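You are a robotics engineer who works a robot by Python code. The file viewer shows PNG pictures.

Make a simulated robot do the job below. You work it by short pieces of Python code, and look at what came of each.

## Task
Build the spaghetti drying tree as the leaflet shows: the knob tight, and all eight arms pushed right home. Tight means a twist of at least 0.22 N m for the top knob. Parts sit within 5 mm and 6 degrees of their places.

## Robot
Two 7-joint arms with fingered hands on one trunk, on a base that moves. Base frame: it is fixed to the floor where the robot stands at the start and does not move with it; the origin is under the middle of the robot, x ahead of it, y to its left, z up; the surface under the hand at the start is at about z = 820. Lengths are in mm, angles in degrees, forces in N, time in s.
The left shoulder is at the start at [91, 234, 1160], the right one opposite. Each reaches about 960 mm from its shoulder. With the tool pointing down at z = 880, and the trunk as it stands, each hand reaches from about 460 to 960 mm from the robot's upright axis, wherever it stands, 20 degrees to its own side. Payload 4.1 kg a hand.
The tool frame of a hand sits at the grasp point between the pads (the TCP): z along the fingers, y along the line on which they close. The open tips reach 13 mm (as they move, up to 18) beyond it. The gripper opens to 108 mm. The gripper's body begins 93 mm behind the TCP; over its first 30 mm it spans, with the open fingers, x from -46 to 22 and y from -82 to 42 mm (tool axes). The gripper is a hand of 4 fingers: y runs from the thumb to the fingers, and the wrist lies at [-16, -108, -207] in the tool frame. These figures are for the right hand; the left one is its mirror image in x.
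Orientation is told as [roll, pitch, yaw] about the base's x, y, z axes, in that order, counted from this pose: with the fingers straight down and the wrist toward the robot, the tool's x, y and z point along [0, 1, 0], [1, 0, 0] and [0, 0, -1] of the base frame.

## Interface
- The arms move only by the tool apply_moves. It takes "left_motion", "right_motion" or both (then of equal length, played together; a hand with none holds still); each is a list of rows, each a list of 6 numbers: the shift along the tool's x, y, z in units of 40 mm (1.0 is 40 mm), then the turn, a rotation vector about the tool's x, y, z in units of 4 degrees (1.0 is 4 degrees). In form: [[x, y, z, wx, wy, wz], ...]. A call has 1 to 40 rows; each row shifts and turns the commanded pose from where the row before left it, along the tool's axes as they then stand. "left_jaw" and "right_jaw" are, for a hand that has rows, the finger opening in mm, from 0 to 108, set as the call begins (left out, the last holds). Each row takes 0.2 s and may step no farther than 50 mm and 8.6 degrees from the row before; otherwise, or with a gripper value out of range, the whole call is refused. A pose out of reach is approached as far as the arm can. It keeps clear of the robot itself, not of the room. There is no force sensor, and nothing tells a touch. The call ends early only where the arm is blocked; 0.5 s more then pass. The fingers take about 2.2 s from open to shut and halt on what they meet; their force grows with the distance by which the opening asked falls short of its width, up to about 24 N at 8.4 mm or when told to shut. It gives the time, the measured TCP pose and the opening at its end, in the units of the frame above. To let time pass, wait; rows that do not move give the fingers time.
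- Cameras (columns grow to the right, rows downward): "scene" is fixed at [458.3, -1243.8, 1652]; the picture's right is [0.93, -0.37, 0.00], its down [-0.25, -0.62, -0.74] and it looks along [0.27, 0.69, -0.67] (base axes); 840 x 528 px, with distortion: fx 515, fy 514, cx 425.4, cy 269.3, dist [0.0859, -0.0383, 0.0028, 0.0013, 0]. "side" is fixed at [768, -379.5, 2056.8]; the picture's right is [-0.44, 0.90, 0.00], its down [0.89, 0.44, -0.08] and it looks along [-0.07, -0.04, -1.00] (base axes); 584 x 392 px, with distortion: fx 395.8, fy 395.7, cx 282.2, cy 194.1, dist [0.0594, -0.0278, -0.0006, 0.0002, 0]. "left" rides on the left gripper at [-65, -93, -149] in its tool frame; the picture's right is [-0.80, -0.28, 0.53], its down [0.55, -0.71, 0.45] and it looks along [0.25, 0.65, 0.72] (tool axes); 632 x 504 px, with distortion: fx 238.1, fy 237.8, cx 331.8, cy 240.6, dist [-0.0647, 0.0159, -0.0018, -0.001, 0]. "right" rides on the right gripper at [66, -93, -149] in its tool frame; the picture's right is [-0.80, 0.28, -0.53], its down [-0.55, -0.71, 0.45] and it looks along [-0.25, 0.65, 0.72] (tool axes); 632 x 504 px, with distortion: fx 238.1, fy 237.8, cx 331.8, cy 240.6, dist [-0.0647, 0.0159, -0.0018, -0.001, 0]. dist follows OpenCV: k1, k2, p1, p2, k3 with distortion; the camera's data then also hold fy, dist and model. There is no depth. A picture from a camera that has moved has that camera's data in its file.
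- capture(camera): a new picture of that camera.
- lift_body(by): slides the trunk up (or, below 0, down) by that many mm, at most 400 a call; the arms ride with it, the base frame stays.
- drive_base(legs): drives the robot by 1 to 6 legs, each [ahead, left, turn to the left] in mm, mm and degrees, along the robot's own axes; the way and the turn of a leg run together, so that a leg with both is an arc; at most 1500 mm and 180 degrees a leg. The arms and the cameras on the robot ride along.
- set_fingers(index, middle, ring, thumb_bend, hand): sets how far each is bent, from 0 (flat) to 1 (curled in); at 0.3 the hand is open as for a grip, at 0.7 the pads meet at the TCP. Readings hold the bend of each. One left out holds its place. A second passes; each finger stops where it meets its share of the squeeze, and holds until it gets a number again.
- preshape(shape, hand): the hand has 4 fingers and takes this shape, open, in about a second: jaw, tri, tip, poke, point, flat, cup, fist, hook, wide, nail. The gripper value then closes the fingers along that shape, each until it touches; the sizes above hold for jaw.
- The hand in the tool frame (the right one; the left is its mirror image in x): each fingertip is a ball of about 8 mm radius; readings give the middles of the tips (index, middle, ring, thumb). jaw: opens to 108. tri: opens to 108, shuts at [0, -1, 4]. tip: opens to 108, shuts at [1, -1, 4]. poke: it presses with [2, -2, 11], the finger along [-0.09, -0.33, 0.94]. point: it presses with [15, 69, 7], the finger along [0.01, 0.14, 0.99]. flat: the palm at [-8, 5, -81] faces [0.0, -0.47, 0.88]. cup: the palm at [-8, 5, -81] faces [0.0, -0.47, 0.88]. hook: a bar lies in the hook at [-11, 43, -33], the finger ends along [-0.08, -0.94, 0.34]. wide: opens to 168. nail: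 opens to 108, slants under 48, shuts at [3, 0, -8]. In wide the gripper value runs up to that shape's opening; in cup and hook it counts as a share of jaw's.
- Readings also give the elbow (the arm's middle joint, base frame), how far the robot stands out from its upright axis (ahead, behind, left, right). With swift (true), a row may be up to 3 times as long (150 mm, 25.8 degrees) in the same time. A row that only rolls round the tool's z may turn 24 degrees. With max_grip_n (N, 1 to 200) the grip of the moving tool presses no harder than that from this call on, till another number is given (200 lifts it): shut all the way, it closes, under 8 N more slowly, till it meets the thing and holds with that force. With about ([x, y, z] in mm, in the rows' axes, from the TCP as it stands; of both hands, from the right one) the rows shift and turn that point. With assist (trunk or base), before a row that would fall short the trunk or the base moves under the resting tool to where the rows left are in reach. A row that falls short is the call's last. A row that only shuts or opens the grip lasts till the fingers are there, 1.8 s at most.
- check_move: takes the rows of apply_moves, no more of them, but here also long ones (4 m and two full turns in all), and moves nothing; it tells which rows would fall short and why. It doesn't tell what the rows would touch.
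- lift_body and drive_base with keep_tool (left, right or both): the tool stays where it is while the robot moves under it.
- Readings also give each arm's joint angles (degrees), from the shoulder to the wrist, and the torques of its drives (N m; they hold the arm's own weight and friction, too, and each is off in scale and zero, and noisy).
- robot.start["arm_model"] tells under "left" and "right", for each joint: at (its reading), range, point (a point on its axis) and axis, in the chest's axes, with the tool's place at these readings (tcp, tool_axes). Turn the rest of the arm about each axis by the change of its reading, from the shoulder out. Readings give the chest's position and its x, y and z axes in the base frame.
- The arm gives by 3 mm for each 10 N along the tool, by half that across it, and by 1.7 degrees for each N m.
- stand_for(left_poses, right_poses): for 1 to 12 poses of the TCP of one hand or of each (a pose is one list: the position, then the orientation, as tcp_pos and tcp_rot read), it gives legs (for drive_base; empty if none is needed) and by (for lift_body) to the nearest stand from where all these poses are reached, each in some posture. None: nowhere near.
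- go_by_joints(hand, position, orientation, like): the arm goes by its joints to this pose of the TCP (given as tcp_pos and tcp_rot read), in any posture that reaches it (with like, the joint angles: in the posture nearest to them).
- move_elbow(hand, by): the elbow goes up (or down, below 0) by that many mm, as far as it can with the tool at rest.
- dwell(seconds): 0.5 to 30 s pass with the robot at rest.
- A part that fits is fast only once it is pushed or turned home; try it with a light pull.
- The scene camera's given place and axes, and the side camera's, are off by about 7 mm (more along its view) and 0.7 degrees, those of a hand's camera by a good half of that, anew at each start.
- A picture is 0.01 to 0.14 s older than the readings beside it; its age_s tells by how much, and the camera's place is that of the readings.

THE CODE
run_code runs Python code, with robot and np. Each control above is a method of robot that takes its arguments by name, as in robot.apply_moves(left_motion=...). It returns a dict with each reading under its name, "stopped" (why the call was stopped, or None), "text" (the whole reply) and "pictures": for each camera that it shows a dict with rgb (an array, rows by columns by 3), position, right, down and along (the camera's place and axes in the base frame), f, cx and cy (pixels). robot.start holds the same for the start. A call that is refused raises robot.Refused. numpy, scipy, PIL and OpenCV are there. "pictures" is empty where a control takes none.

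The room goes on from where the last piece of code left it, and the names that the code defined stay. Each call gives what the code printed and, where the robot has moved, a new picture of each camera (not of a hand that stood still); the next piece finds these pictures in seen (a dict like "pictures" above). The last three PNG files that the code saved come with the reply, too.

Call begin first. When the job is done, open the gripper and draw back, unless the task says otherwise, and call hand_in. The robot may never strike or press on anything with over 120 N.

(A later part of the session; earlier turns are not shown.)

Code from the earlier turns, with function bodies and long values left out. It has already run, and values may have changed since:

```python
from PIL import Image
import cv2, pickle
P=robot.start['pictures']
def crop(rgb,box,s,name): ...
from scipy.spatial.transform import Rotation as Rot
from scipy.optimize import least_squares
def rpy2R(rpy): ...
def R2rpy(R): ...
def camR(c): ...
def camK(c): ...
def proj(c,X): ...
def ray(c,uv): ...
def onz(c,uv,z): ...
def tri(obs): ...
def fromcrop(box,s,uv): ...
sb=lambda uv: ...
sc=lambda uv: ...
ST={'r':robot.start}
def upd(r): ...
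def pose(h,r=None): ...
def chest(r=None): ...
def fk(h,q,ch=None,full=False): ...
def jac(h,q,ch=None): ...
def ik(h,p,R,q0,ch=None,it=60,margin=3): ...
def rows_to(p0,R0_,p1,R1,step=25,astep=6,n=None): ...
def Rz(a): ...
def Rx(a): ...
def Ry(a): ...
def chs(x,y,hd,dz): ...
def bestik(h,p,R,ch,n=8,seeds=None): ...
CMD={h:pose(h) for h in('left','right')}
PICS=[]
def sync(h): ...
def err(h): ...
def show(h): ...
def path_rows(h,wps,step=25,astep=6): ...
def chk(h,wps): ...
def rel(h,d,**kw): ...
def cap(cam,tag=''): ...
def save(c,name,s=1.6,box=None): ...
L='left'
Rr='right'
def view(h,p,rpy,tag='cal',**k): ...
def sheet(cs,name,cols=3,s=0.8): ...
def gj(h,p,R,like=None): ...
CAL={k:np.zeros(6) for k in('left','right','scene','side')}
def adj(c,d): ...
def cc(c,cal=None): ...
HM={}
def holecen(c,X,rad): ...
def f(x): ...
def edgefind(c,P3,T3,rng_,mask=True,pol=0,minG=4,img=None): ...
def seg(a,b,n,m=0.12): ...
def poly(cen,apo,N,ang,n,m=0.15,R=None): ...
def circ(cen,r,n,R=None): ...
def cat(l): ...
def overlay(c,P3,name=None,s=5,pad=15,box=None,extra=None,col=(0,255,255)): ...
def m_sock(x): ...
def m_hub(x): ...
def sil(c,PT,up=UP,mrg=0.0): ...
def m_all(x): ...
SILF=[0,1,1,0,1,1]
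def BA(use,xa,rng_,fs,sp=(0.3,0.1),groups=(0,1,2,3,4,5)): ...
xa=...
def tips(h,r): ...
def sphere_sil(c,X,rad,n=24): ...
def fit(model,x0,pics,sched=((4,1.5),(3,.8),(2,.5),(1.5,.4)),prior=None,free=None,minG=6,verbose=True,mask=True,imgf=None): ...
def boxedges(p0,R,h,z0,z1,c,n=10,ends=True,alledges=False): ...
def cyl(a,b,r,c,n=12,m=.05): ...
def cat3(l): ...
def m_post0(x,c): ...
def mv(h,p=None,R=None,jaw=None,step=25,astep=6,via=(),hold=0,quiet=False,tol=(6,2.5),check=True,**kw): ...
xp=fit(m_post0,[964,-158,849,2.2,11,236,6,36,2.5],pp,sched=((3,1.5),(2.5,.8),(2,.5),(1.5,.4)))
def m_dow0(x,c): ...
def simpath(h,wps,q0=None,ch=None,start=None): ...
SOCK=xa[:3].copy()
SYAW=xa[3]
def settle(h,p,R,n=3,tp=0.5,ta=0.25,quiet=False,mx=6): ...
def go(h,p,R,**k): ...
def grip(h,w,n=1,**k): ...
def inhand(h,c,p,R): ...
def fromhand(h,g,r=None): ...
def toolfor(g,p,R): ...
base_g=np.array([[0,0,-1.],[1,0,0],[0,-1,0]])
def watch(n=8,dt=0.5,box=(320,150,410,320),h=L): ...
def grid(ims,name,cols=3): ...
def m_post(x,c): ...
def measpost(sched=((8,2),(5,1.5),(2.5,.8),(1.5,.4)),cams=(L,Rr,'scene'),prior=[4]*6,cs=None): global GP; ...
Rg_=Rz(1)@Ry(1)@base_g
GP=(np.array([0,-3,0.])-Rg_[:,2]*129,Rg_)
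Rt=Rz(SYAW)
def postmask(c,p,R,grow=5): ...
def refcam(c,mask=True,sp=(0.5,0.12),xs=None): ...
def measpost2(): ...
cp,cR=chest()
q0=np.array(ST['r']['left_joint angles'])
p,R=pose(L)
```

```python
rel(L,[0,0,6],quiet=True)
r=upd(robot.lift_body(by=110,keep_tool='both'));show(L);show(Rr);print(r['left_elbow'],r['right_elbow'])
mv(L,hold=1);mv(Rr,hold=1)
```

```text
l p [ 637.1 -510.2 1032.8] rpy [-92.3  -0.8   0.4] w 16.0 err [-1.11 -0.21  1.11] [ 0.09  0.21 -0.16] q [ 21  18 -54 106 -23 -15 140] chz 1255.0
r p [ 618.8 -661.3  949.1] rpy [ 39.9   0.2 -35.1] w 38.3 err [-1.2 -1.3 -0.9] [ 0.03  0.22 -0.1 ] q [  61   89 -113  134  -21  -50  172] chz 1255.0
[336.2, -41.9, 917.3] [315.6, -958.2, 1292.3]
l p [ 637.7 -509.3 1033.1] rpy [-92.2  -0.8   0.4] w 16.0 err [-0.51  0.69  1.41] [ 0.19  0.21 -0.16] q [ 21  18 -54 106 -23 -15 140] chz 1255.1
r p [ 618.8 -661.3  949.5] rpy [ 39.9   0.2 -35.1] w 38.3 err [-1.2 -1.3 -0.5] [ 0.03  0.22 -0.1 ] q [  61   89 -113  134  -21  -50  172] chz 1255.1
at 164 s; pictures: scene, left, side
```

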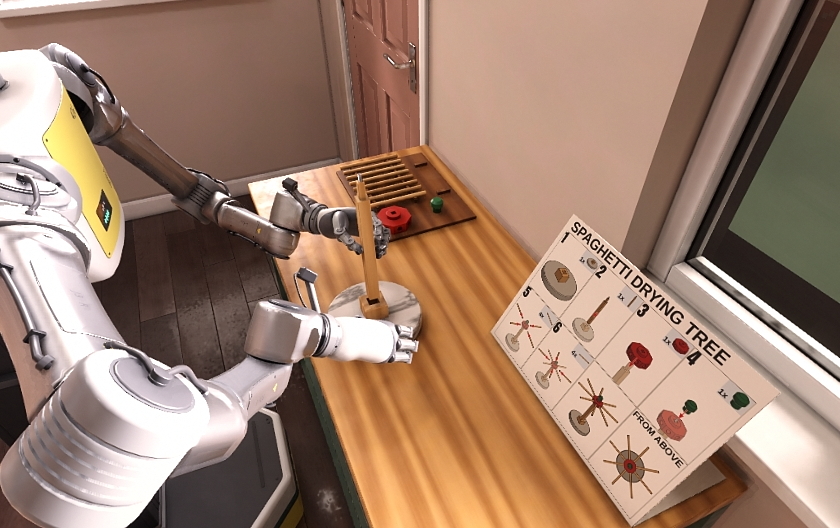

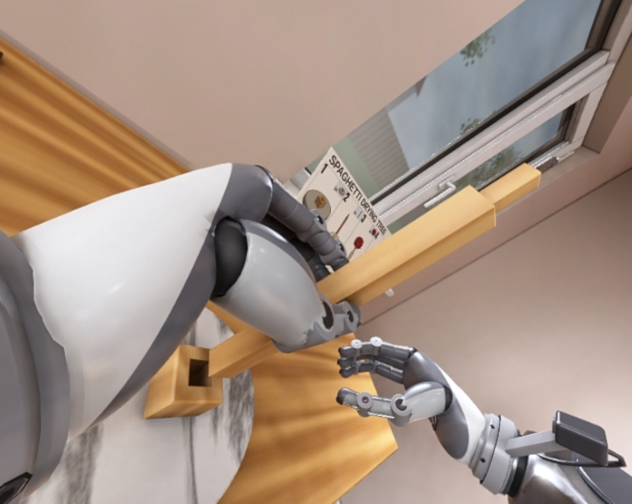

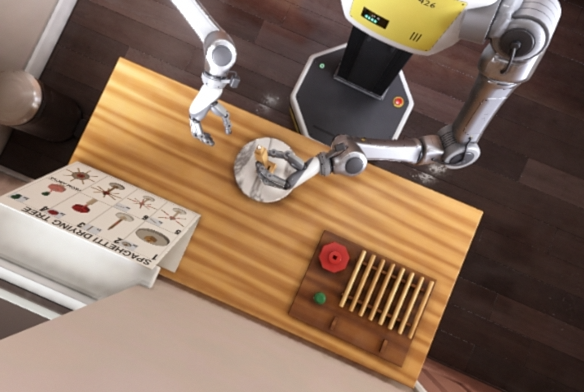

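```python
def servo_obj(h,pb,Rb,pt,Rt,gain=1.0,rotgain=1.0,**k):
    dR=Rot.from_rotvec(rotgain*Rot.from_matrix(Rt@Rb.T).as_rotvec()).as_matrix()
    pc,Rc=CMD[h]; pm=pose(h)[0]
    d=gain*(np.array(pt)-pb)+(dR-np.eye(3))@(pm-pb)
    k.setdefault('hold',2);k.setdefault('step',5);k.setdefault('astep',2)
    mv(h,pc+d,dR@Rc,check=False,**k)
pb,Rb=measpost2()
servo_obj(L,pb,Rb,SOCK+[0,0,7],Rt);pb,Rb=measpost2()
servo_obj(L,pb,Rb,SOCK+[0,0,4],Rt,rotgain=0);pb,Rb=measpost2()
```

```text
refcam left 36 [-0.27 -0.68 -0.1   0.16 -0.    0.09]
 refcam right 39 [-0.08  0.19 -0.31 -0.1  -0.05 -0.03]
fit n [63, 43] med 0.19 
 x [ 635.54 -512.65  905.42   -0.4    -0.28    0.21] 
 sd [0.17 0.22 0.25 0.1  0.07 0.38]
post bottom-sock [-0.11 -4.15 19.75] tilt/yaw [-0.65 -0.24  1.28] inhand [127.67  -3.96  -1.56]
l p [ 638.7 -506.9 1021. ] rpy [-91.8  -0.9  -0.2] w 16.1 err [-0.21  0.42  2.04] [-0.06 -0.14  0.07] q [ 21  18 -54 105 -23 -13 140] chz 1255.1
 refcam left 23 [-0.53 -0.47  0.18  0.13 -0.09  0.16]
 refcam right 28 [-0.09  0.09 -0.29 -0.1  -0.04 -0.02]
fit n [63, 48] med 0.22 
 x [ 636.59 -509.03  893.33    0.14   -0.12   -0.14] 
 sd [0.17 0.22 0.23 0.11 0.07 0.4 ]
post bottom-sock [ 0.94 -0.53  7.65] tilt/yaw [-0.12 -0.47  0.54] inhand [127.73  -4.11  -1.87]
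l p [ 637.9 -507.1 1017. ] rpy [-91.8  -0.9  -0.2] w 16.3 err [-0.07 -0.3   1.69] [-0.06 -0.14  0.07] q [ 20  18 -54 105 -23 -13 139] chz 1255.1
 refcam left 18 [-0.17 -0.56  0.29  0.15  0.    0.11]
 refcam right 28 [-0.1   0.1  -0.29 -0.11 -0.04 -0.02]
fit n [64, 49] med 0.21 
 x [ 636.74 -510.07  888.92   -0.3    -0.19   -0.28] 
 sd [0.17 0.22 0.23 0.1  0.07 0.4 ]
post bottom-sock [ 1.09 -1.56  3.25] tilt/yaw [-0.42 -0.66  0.26] inhand [127.68  -3.86  -0.43]
at 169 s; pictures: scene, left, side, a.png
```

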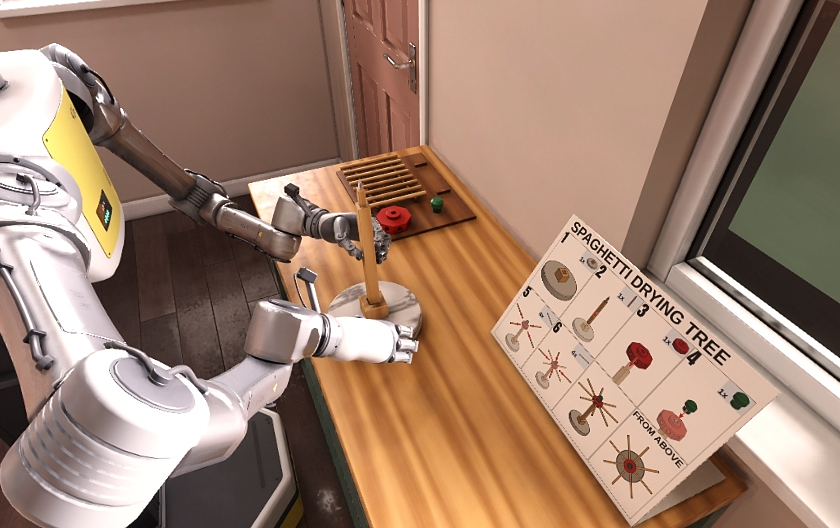

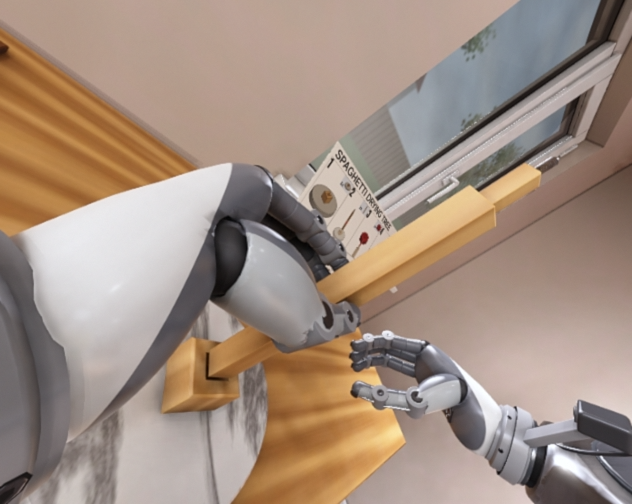

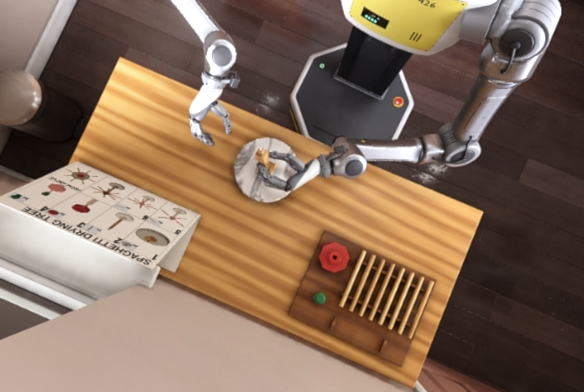

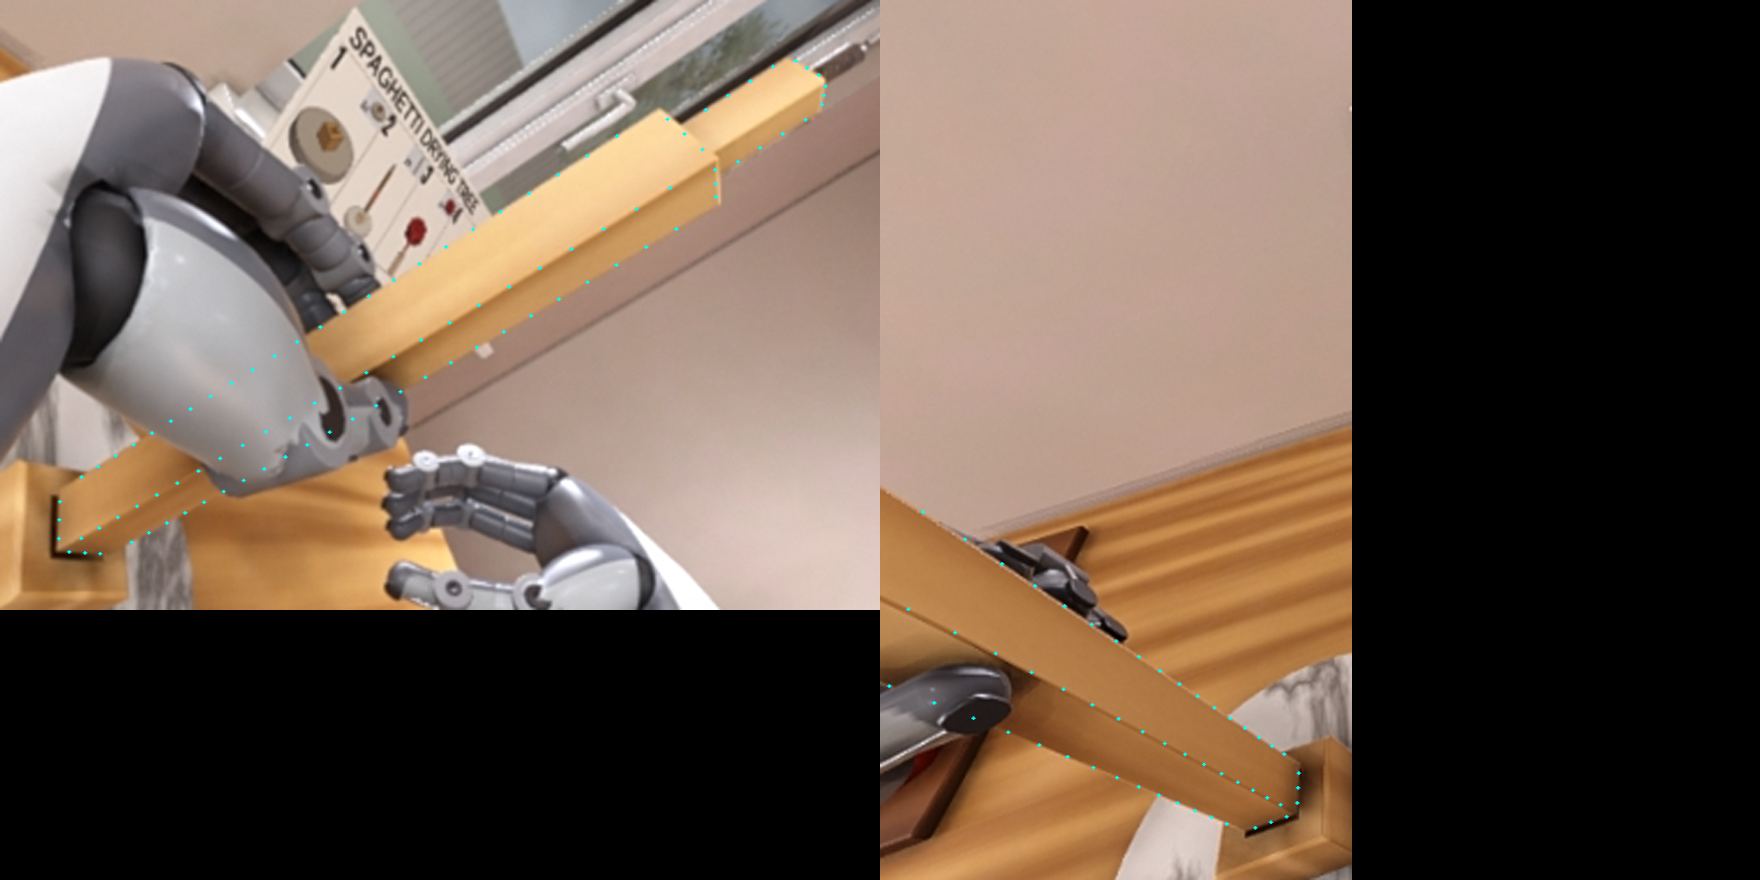

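```python
def zoomat(cs,X,half,name,pts=None,s=-580,cols=3):
    ims=[]
    for c in cs:
        k=cc(c);uv=proj(k,X)[0];z=np.linalg.norm(np.array(X)-k['position']);hp=int(half*c['f']/z*1.2)+2;H,W=c['rgb'].shape[:2]
        b=(int(np.clip(uv[0]-hp,0,W-10)),int(np.clip(uv[1]-hp,0,H-10)),int(np.clip(uv[0]+hp,10,W)),int(np.clip(uv[1]+hp,10,H)))
        Pp=np.array([[0,0,1e5]]) if pts is None else (pts(c) if callable(pts) else pts)
        ims.append(overlay(c,Pp,s=s,box=b))
    grid(ims,name,cols)
rel(L,[-1.0,1.1,-1.0],hold=2,check=False);pb,Rb=measpost2()
zoomat(PICS[-2:],SOCK,25,'a.png',s=-800)
```

```text
l p [ 637.3 -505.2 1015.3] rpy [-91.8  -0.9  -0.2] w 16.3 err [0.33 0.5  0.99] [-0.06 -0.14  0.07] q [ 20  18 -54 105 -23 -12 139] chz 1255.1
 refcam left 16 [ 0.11 -0.4   0.29  0.12  0.06  0.04]
 refcam right 29 [-0.1   0.06 -0.28 -0.11 -0.04 -0.02]
fit n [62, 44] med 0.20 
 x [ 635.91 -507.92  887.47    0.41    0.14    0.37] 
 sd [0.18 0.22 0.28 0.11 0.08 0.4 ]
post bottom-sock [0.26 0.59 1.8 ] tilt/yaw [-0.01 -0.52  0.63] inhand [127.92  -3.39  -1.3 ]
at 170 s; pictures: scene, side, a.png
```

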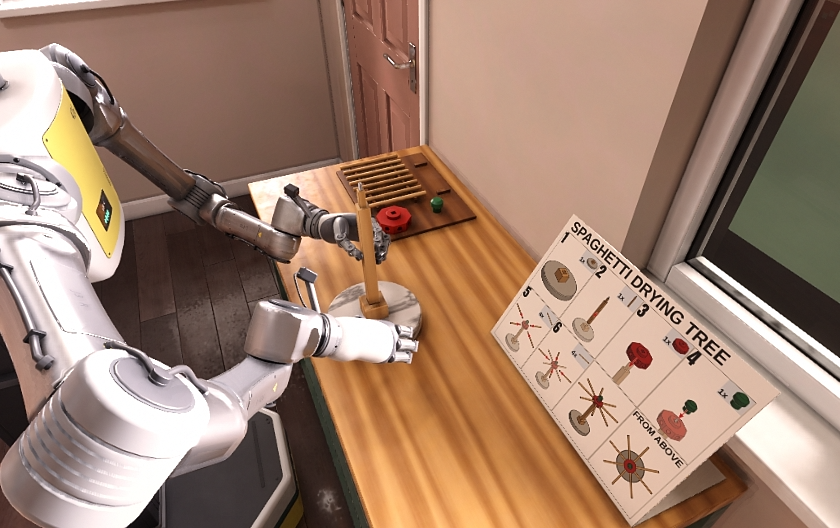

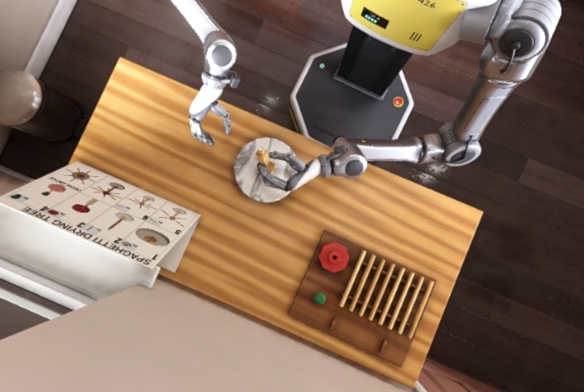

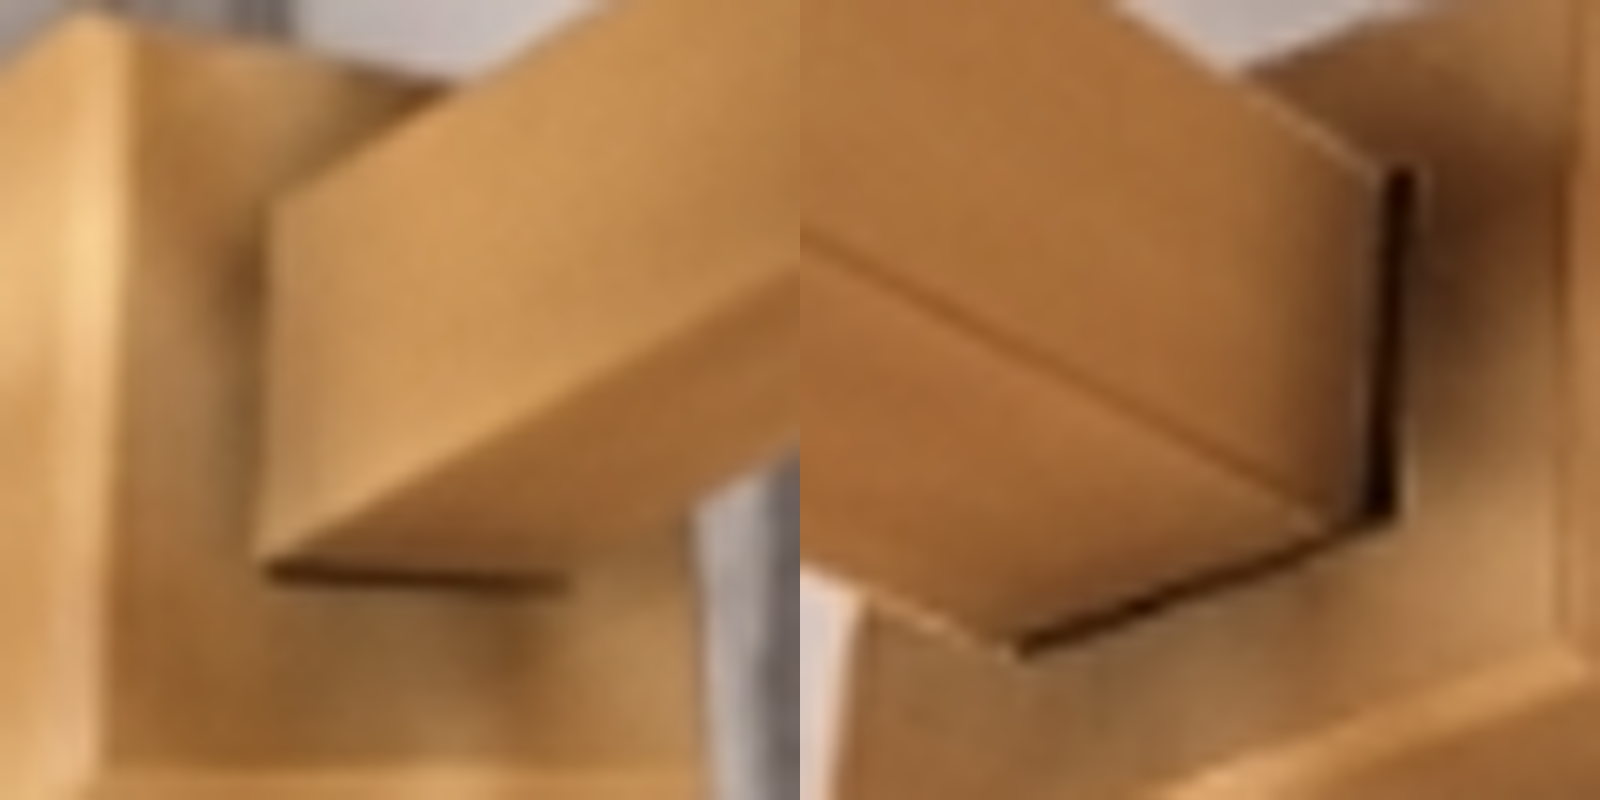

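```python
rel(L,[-0.1,-0.8,0],hold=2,check=False);pb,Rb=measpost2();c1=PICS[-2:]
rel(L,[0,0,-5],step=1.5,hold=2,check=False);pb,Rb=measpost2()
zoomat(c1+PICS[-2:],SOCK,25,'a.png',s=-500,cols=2)
```

```text
l p [ 637.3 -505.2 1015.4] rpy [-91.8  -0.9  -0.2] w 16.3 err [0.43 1.3  1.09] [-0.06 -0.14  0.07] q [ 20  18 -54 105 -23 -12 139] chz 1255.1
 refcam left 17 [ 0.12 -0.41  0.29  0.11  0.05  0.04]
 refcam right 28 [-0.11  0.05 -0.28 -0.1  -0.04 -0.02]
fit n [62, 44] med 0.20 
 x [ 636.04 -507.91  887.33   -0.01   -0.05   -0.07] 
 sd [0.18 0.22 0.26 0.11 0.08 0.4 ]
post bottom-sock [0.39 0.6  1.66] tilt/yaw [-0.02 -0.57  0.55] inhand [128.06  -3.26  -1.31]
l p [ 636.6 -506.4 1012.2] rpy [-91.8  -0.9  -0.2] w 16.1 err [-0.27  0.1   2.89] [-0.06 -0.14  0.07] q [ 20  17 -54 104 -24 -12 139] chz 1255.1
 refcam left 15 [-0.12 -0.37  0.34  0.13  0.01  0.09]
 refcam right 29 [-0.11  0.06 -0.29 -0.11 -0.04 -0.02]
fit n [67, 50] med 0.27 
 x [ 635.12 -509.95  884.55   -0.2     0.18   -0.36] 
 sd [0.18 0.25 0.24 0.12 0.08 0.39]
post bottom-sock [-0.53 -1.45 -1.13] tilt/yaw [-0.22 -0.39  0.2 ] inhand [127.66  -3.47  -0.45]
at 174 s; pictures: scene, left, side, a.png
```

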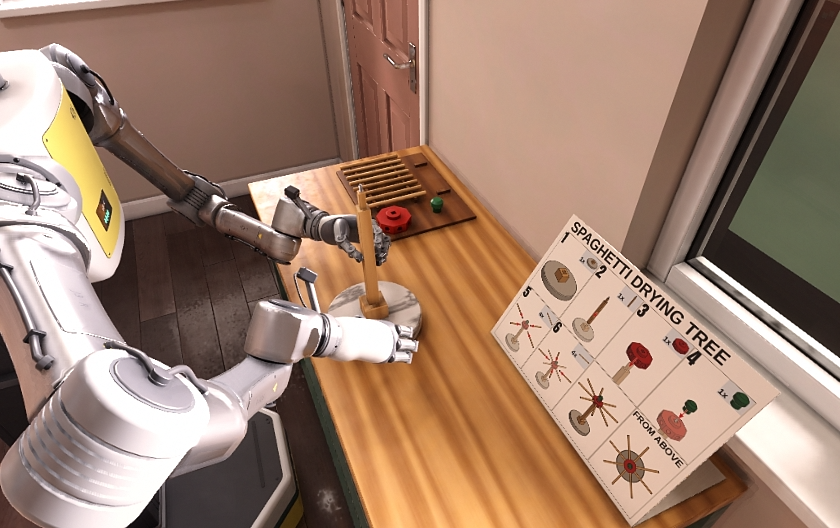

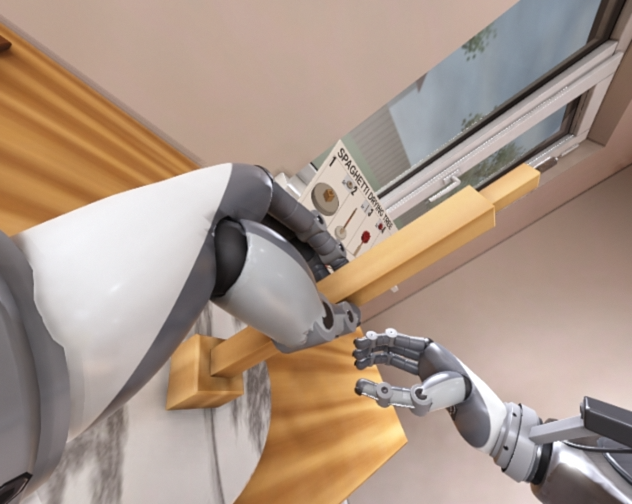

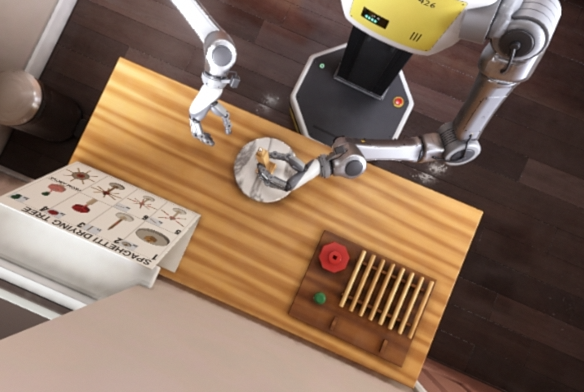

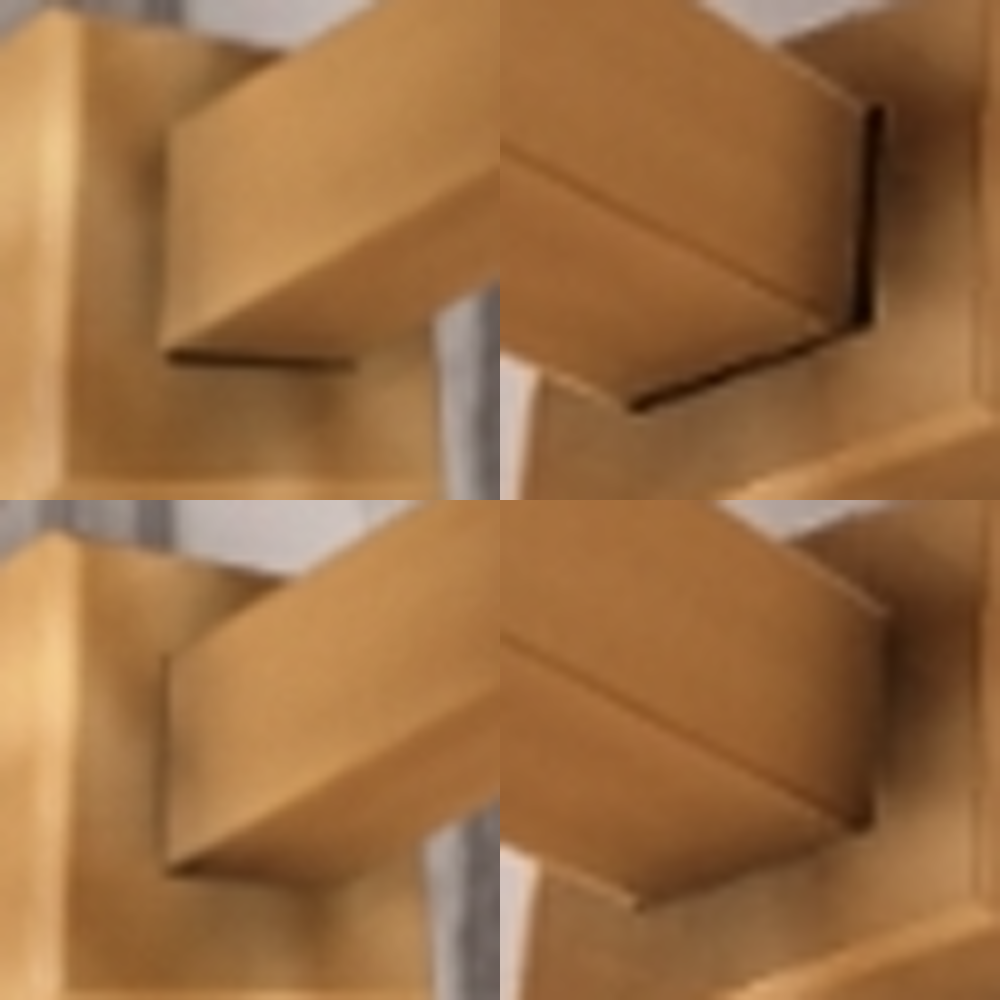

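```python
print(ST['r']['left_joint torques'])
rel(L,[0,0.3,-4],step=1.5,hold=2,check=False,tol=(9,3));print(ST['r']['left_joint torques']);pb,Rb=measpost2()
zoomat(PICS[-2:],SOCK,25,'a.png',s=-500,cols=2)
```

```text
[12.6, -2.52, 2.44, 10.95, -0.62, 1.09, 0.09]
l p [ 635.8 -505.7 1007.7] rpy [-91.8  -0.9  -0.2] w 15.6 err [-1.07  0.5   2.39] [-0.06 -0.14  0.07] q [ 19  17 -53 104 -24 -11 138] chz 1255.1
[12.33, -2.99, 2.39, 11.04, -0.67, 1.21, 0.13]
 refcam left 17 [-0.35 -0.49  0.32  0.15 -0.04  0.13]
 refcam right 28 [-0.12  0.04 -0.26 -0.1  -0.04 -0.01]
fit n [59, 44] med 0.21 
 x [ 635.97 -509.42  879.33   -0.38   -0.44    0.56] 
 sd [0.17 0.25 0.25 0.11 0.07 0.38]
post bottom-sock [ 0.31 -0.92 -6.34] tilt/yaw [-0.6  -0.82  0.76] inhand [128.41  -1.74  -0.31]
at 176 s; pictures: scene, left, side, a.png
```

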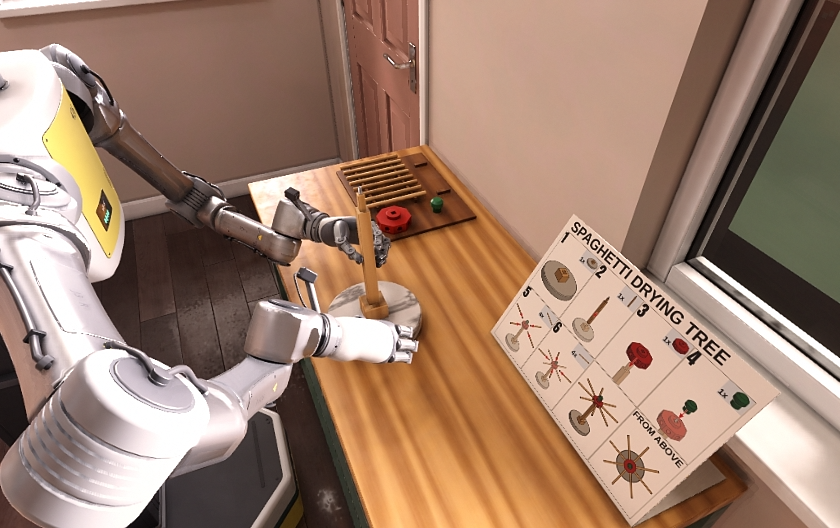

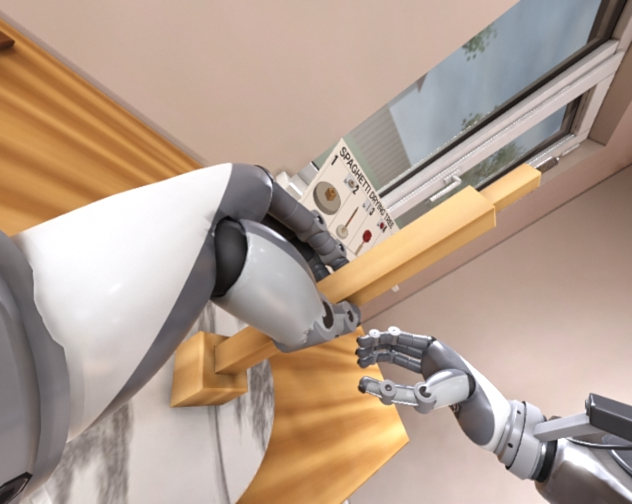

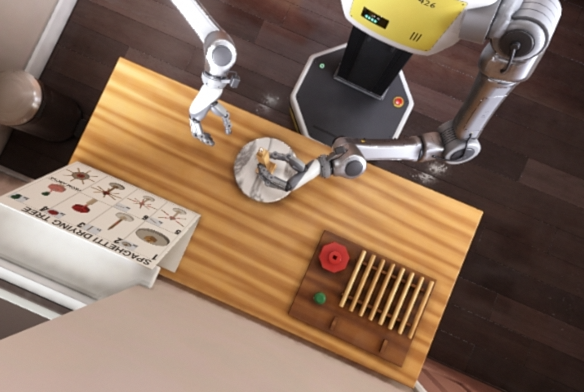

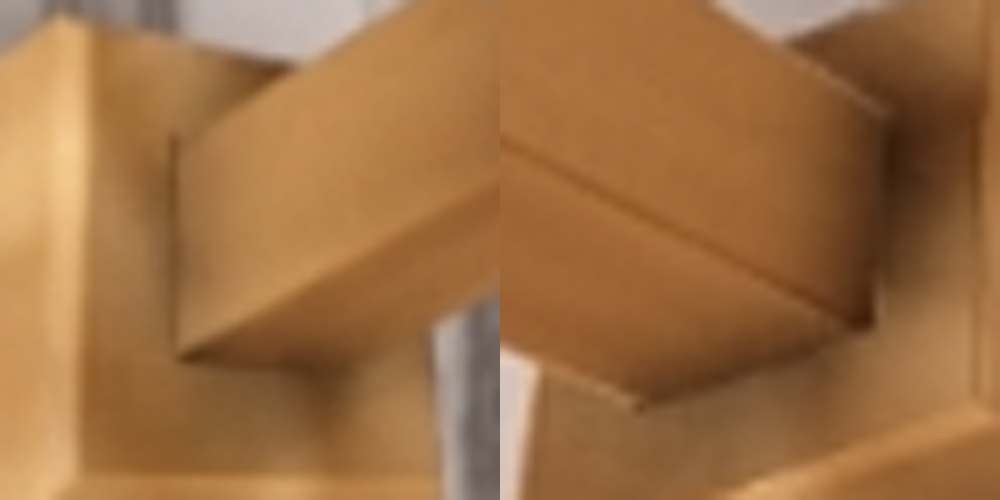

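```python
for i in range(4):
    rel(L,[0.4,-0.2,-7],step=2,hold=2,check=False,tol=(9,3));print(ST['r']['left_joint torques']);pb,Rb=measpost2()
    if err(L)[0][2]>4.5 or GP[0][0]<125: break
```

```text
l p [ 637.6 -505.3 1001.8] rpy [-91.8  -0.9  -0.2] w 16.1 err [0.33 1.1  3.49] [-0.06 -0.14  0.07] q [ 18  17 -53 103 -24 -10 138] chz 1255.1
[12.11, -3.08, 2.39, 10.72, -0.65, 1.26, 0.09]
 refcam left 16 [-0.3  -0.17  0.18  0.07 -0.04  0.08]
 refcam right 27 [-0.1   0.09 -0.28 -0.11 -0.04 -0.02]
fit n [62, 53] med 0.29 
 x [ 635.63 -509.11  874.56   -0.35    0.31   -0.51] 
 sd [0.2  0.26 0.24 0.12 0.08 0.41]
post bottom-sock [ -0.02  -0.6  -11.11] tilt/yaw [-0.95 -0.51  0.25] inhand [126.88  -3.25   0.33]
l p [ 636.4 -505.9  993.6] rpy [-91.8  -0.9  -0.2] w 15.8 err [-1.27  0.7   2.29] [-0.06 -0.14  0.07] q [ 18  16 -53 102 -24  -9 137] chz 1255.0
[12.45, -2.54, 1.66, 11.51, -0.61, 1.13, 0.16]
 refcam left 16 [-0.09 -0.57  0.26  0.14  0.01  0.07]
 refcam right 27 [-0.09  0.09 -0.3  -0.11 -0.04 -0.02]
fit n [59, 49] med 0.22 
 x [ 635.55 -510.02  864.09    0.2    -0.22    0.55] 
 sd [0.19 0.27 0.23 0.11 0.07 0.39]
post bottom-sock [ -0.1   -1.51 -21.58] tilt/yaw [-0.76 -0.73  0.8 ] inhand [129.54  -2.87   0.05]
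l p [ 638.  -505.1  985.9] rpy [-91.8  -0.9  -0.2] w 15.9 err [-0.07  1.7   1.59] [-0.06 -0.14  0.07] q [ 17  15 -52 100 -24  -8 137] chz 1255.1
[12.13, -2.55, 1.99, 11.01, -0.59, 1.14, 0.12]
 refcam left 14 [-0.26 -0.27  0.2   0.09 -0.02  0.07]
 refcam right 28 [-0.13  0.08 -0.26 -0.1  -0.04 -0.02]
fit n [54, 47] med 0.24 
 x [ 635.46 -510.07  855.78    0.04    0.51   -0.37] 
 sd [0.21 0.32 0.26 0.11 0.07 0.42]
post bottom-sock [ -0.19  -1.56 -29.9 ] tilt/yaw [-0.71 -0.22  0.43] inhand [130.16  -4.56   0.89]
l p [ 637.5 -506.6  980.1] rpy [-91.9  -0.9  -0.3] w 16.5 err [-0.97  0.4   2.79] [-0.16 -0.14 -0.03] q [ 16  15 -52  99 -24  -6 136] chz 1256.3
[9.65, -1.07, 0.61, 8.39, -0.48, 0.38, -0.13]
 refcam left 13 [ 0.14  0.02  0.03 -0.01  0.02 -0.02]
 refcam right 30 [-0.18  0.14 -0.22 -0.1  -0.04 -0.03]
fit n [54, 54] med 0.21 
 x [ 635.61 -509.95  851.34    0.29    0.12    0.02] 
 sd [0.24 0.34 0.23 0.12 0.08 0.42]
post bottom-sock [ -0.04  -1.44 -34.33] tilt/yaw [-0.52 -0.1   0.35] inhand [128.75  -3.89  -0.91]
at 185 s; pictures: scene, left, side, a.png
```

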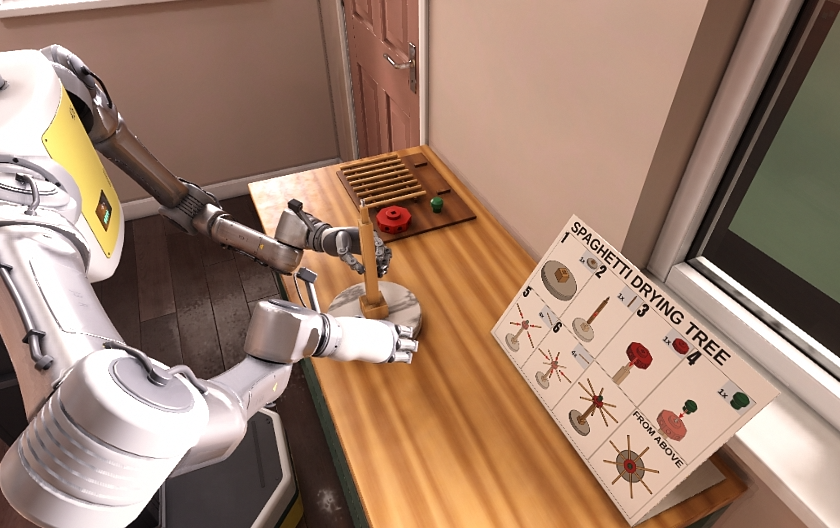

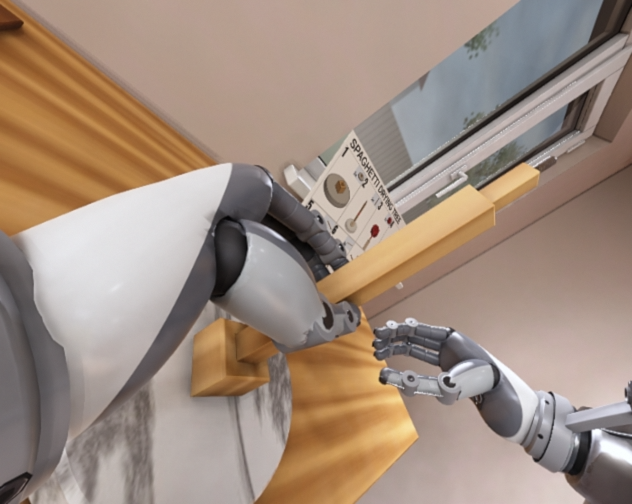

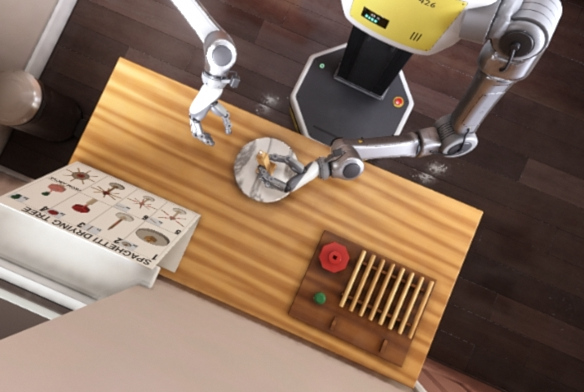

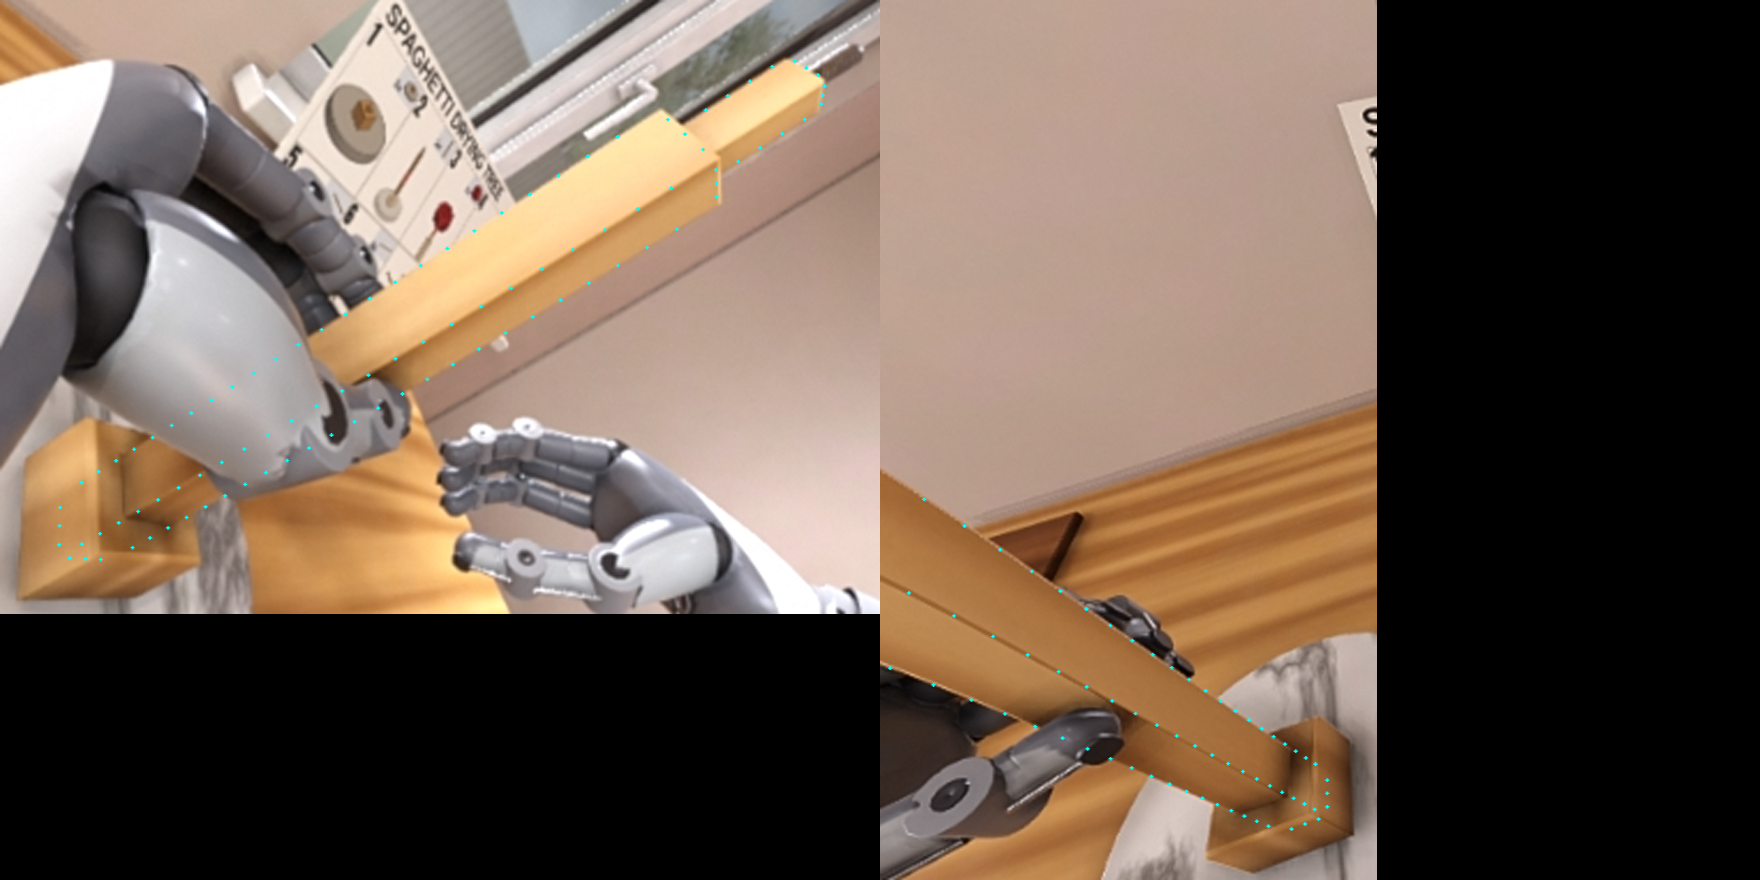

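```python
def torq(h,n=1):
    t=[np.array(ST['r'][h+'_joint torques'])]
    for i in range(n-1): t.append(np.array(upd(robot.dwell(seconds=0.5))[h+'_joint torques']))
    return np.mean(t,0)
def force(h,t0,t=None):
    t=torq(h) if t is None else t
    J,_,_=jac(h,ST['r'][h+'_joint angles']);A=J[:3].T/1000;w=1/np.array([.8,.8,.6,.6,.15,.15,.1])
    return np.linalg.lstsq(A*w[:,None],(t-t0)*w,rcond=None)[0]
t0=np.array([12.13,-2.55,1.99,11.01,-0.59,1.14,0.12])
print(force(L,t0))
grip(L,0,max_grip_n=22)
for i in range(3):
    rel(L,[0,0,-3],step=1.5,hold=2,check=False,tol=(12,4));print(ST['r']['left_joint torques'],force(L,t0));pb,Rb=measpost2()
    if err(L)[0][2]>8 or GP[0][0]<124: break
```

```text
[-0.02 -0.56 -5.27]
l p [ 637.6 -506.6  980.1] rpy [-91.9  -0.9  -0.3] w 13.6 err [-0.87  0.4   2.79] [-0.16 -0.14 -0.03] q [ 16  15 -52  99 -24  -6 136] chz 1256.3
  tips [[-7.6, 13.8, 3.4], [10.1, 13.8, 4.8], [27.1, 14.4, -0.3], [1.1, -18.7, 3.4]]
l p [ 637.8 -506.8  979.8] rpy [-92.1  -1.   -0.2] w 13.1 err [-0.67  0.2   5.49] [-0.36 -0.24  0.07] q [ 16  15 -52  99 -24  -6 136] chz 1256.7
[8.14, 0.28, 0.01, 5.37, -0.3, -0.67, -0.27] [  1.93  -1.82 -10.19]
 refcam left 10 [-0.57 -0.09 -0.03  0.01 -0.14  0.11]
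 refcam right 30 [-0.2   0.13 -0.22 -0.1  -0.04 -0.02]
fit n [53, 52] med 0.28 
 x [ 635.56 -510.16  852.51    0.5    -0.11   -0.18] 
 sd [0.28 0.38 0.22 0.12 0.09 0.42]
post bottom-sock [ -0.09  -1.66 -33.17] tilt/yaw [-0.12 -0.21  0.26] inhand [126.46  -4.42  -1.44]
l p [ 636.7 -507.4  977.8] rpy [-92.1  -0.9  -0.2] w 12.7 err [-1.77 -0.4   6.49] [-0.36 -0.14  0.07] q [ 16  14 -52  99 -24  -6 136] chz 1256.7
[6.48, 1.73, -2.03, 3.57, -0.32, -1.23, -0.59] [  0.71  -3.09 -15.05]
 refcam left 13 [-0.12 -0.13  0.13  0.04 -0.02  0.04]
 refcam right 30 [-0.12  0.09 -0.29 -0.1  -0.04 -0.02]
fit n [54, 52] med 0.25 
 x [ 635.88 -509.47  852.39   -0.09   -0.07    0.17] 
 sd [0.22 0.32 0.24 0.12 0.08 0.41]
post bottom-sock [  0.23  -0.96 -33.28] tilt/yaw [-0.31 -0.27  0.43] inhand [125.37  -2.78  -2.63]
l p [ 636.1 -505.8  974.2] rpy [-91.9  -0.6  -0.3] w 12.8 err [-2.37  1.2   5.89] [-0.16  0.16 -0.03] q [ 16  14 -52  98 -24  -6 136] chz 1256.5
[8.3, 0.21, -0.16, 6.39, -0.48, -0.5, -0.44] [ 0.71 -1.7  -9.79]
 refcam left 13 [-0.25 -0.08  0.04  0.02 -0.07  0.06]
 refcam right 31 [ 0.05  0.14  0.11 -0.04  0.08 -0.07]
fit n [55, 53] med 0.21 
 x [ 635.72 -509.99  851.67   -0.38   -0.34    0.09] 
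 sd [0.21 0.33 0.27 0.11 0.07 0.41]
post bottom-sock [  0.07  -1.48 -34.  ] tilt/yaw [-0.49 -0.31  0.42] inhand [122.59  -1.54   0.23]
at 191 s; pictures: scene, left, side, a.png
```

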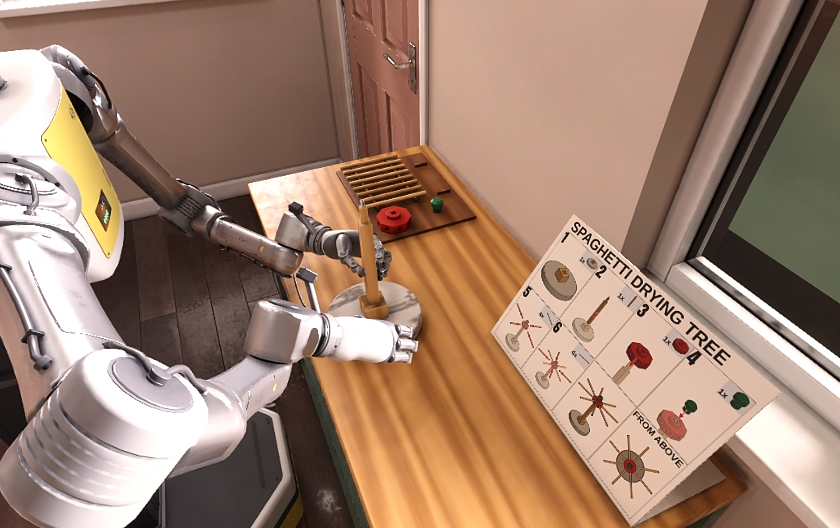

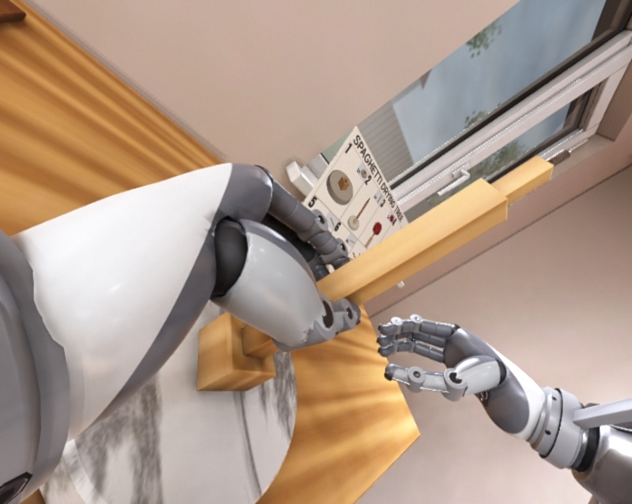

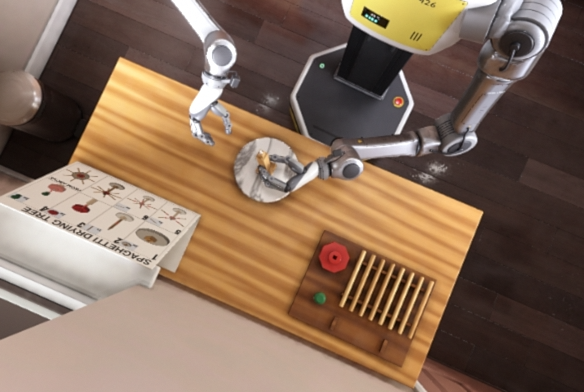

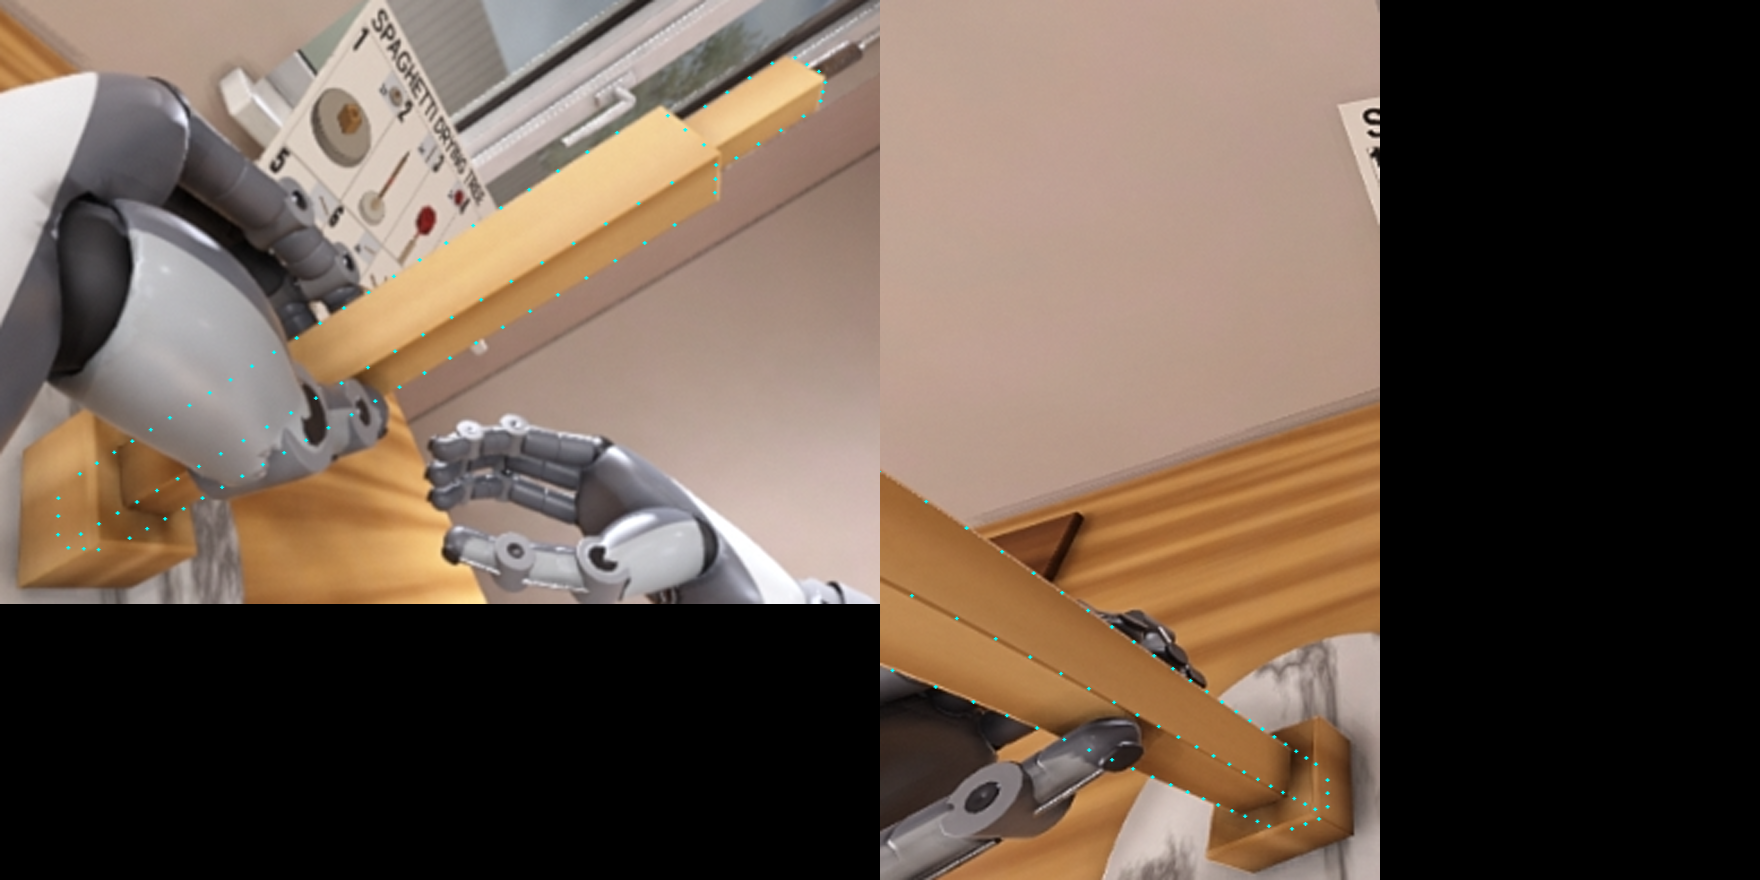

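```python
rel(L,[0,0,3.5],step=1.5,hold=2,check=False,tol=(12,4),max_grip_n=10);print(force(L,t0))
def m_blk(x,c):
    g=poly([SOCK[0],SOCK[1],x[0]],xa[5],4,SYAW,8);return (*g,~sil(c,g,mrg=-0.12))
pc_=[PICS[i] for i in(13,14,15,16,17,18,19,20,21,22,27,28,29)]
xb=fit(m_blk,[849],pc_,sched=((3,1),(2,.5)))
ims=[]
for i in(13,14,19,23,27,28):
    c=PICS[i];Pp=np.vstack([poly([SOCK[0],SOCK[1],z],11.3,4,SYAW,4)[0] for z in(xb[0],)])
    uv=proj(cc(c),SOCK)[0].astype(int);c2=dict(c);c2['rgb']=(255*(c['rgb']/255.)**0.55)
    ims.append(overlay(c2,Pp,s=-560,box=(uv[0]-32,uv[1]-32,uv[0]+32,uv[1]+32)))
grid(ims,'a.png')
```

```text
l p [ 637.5 -507.2  973.8] rpy [-91.8  -0.8  -0.3] w 15.5 err [-0.97 -0.2   1.99] [-0.06 -0.04 -0.03] q [ 16  15 -52  99 -24  -6 136] chz 1256.6
[ 1.56 -1.53 -3.76]
fit n [0, 0, 0, 15, 8, 8, 0, 8, 8, 8, 8, 8, 15] med 0.37 
 x [846.55] 
 sd [0.47]
at 192 s; pictures: scene, side, a.png
```

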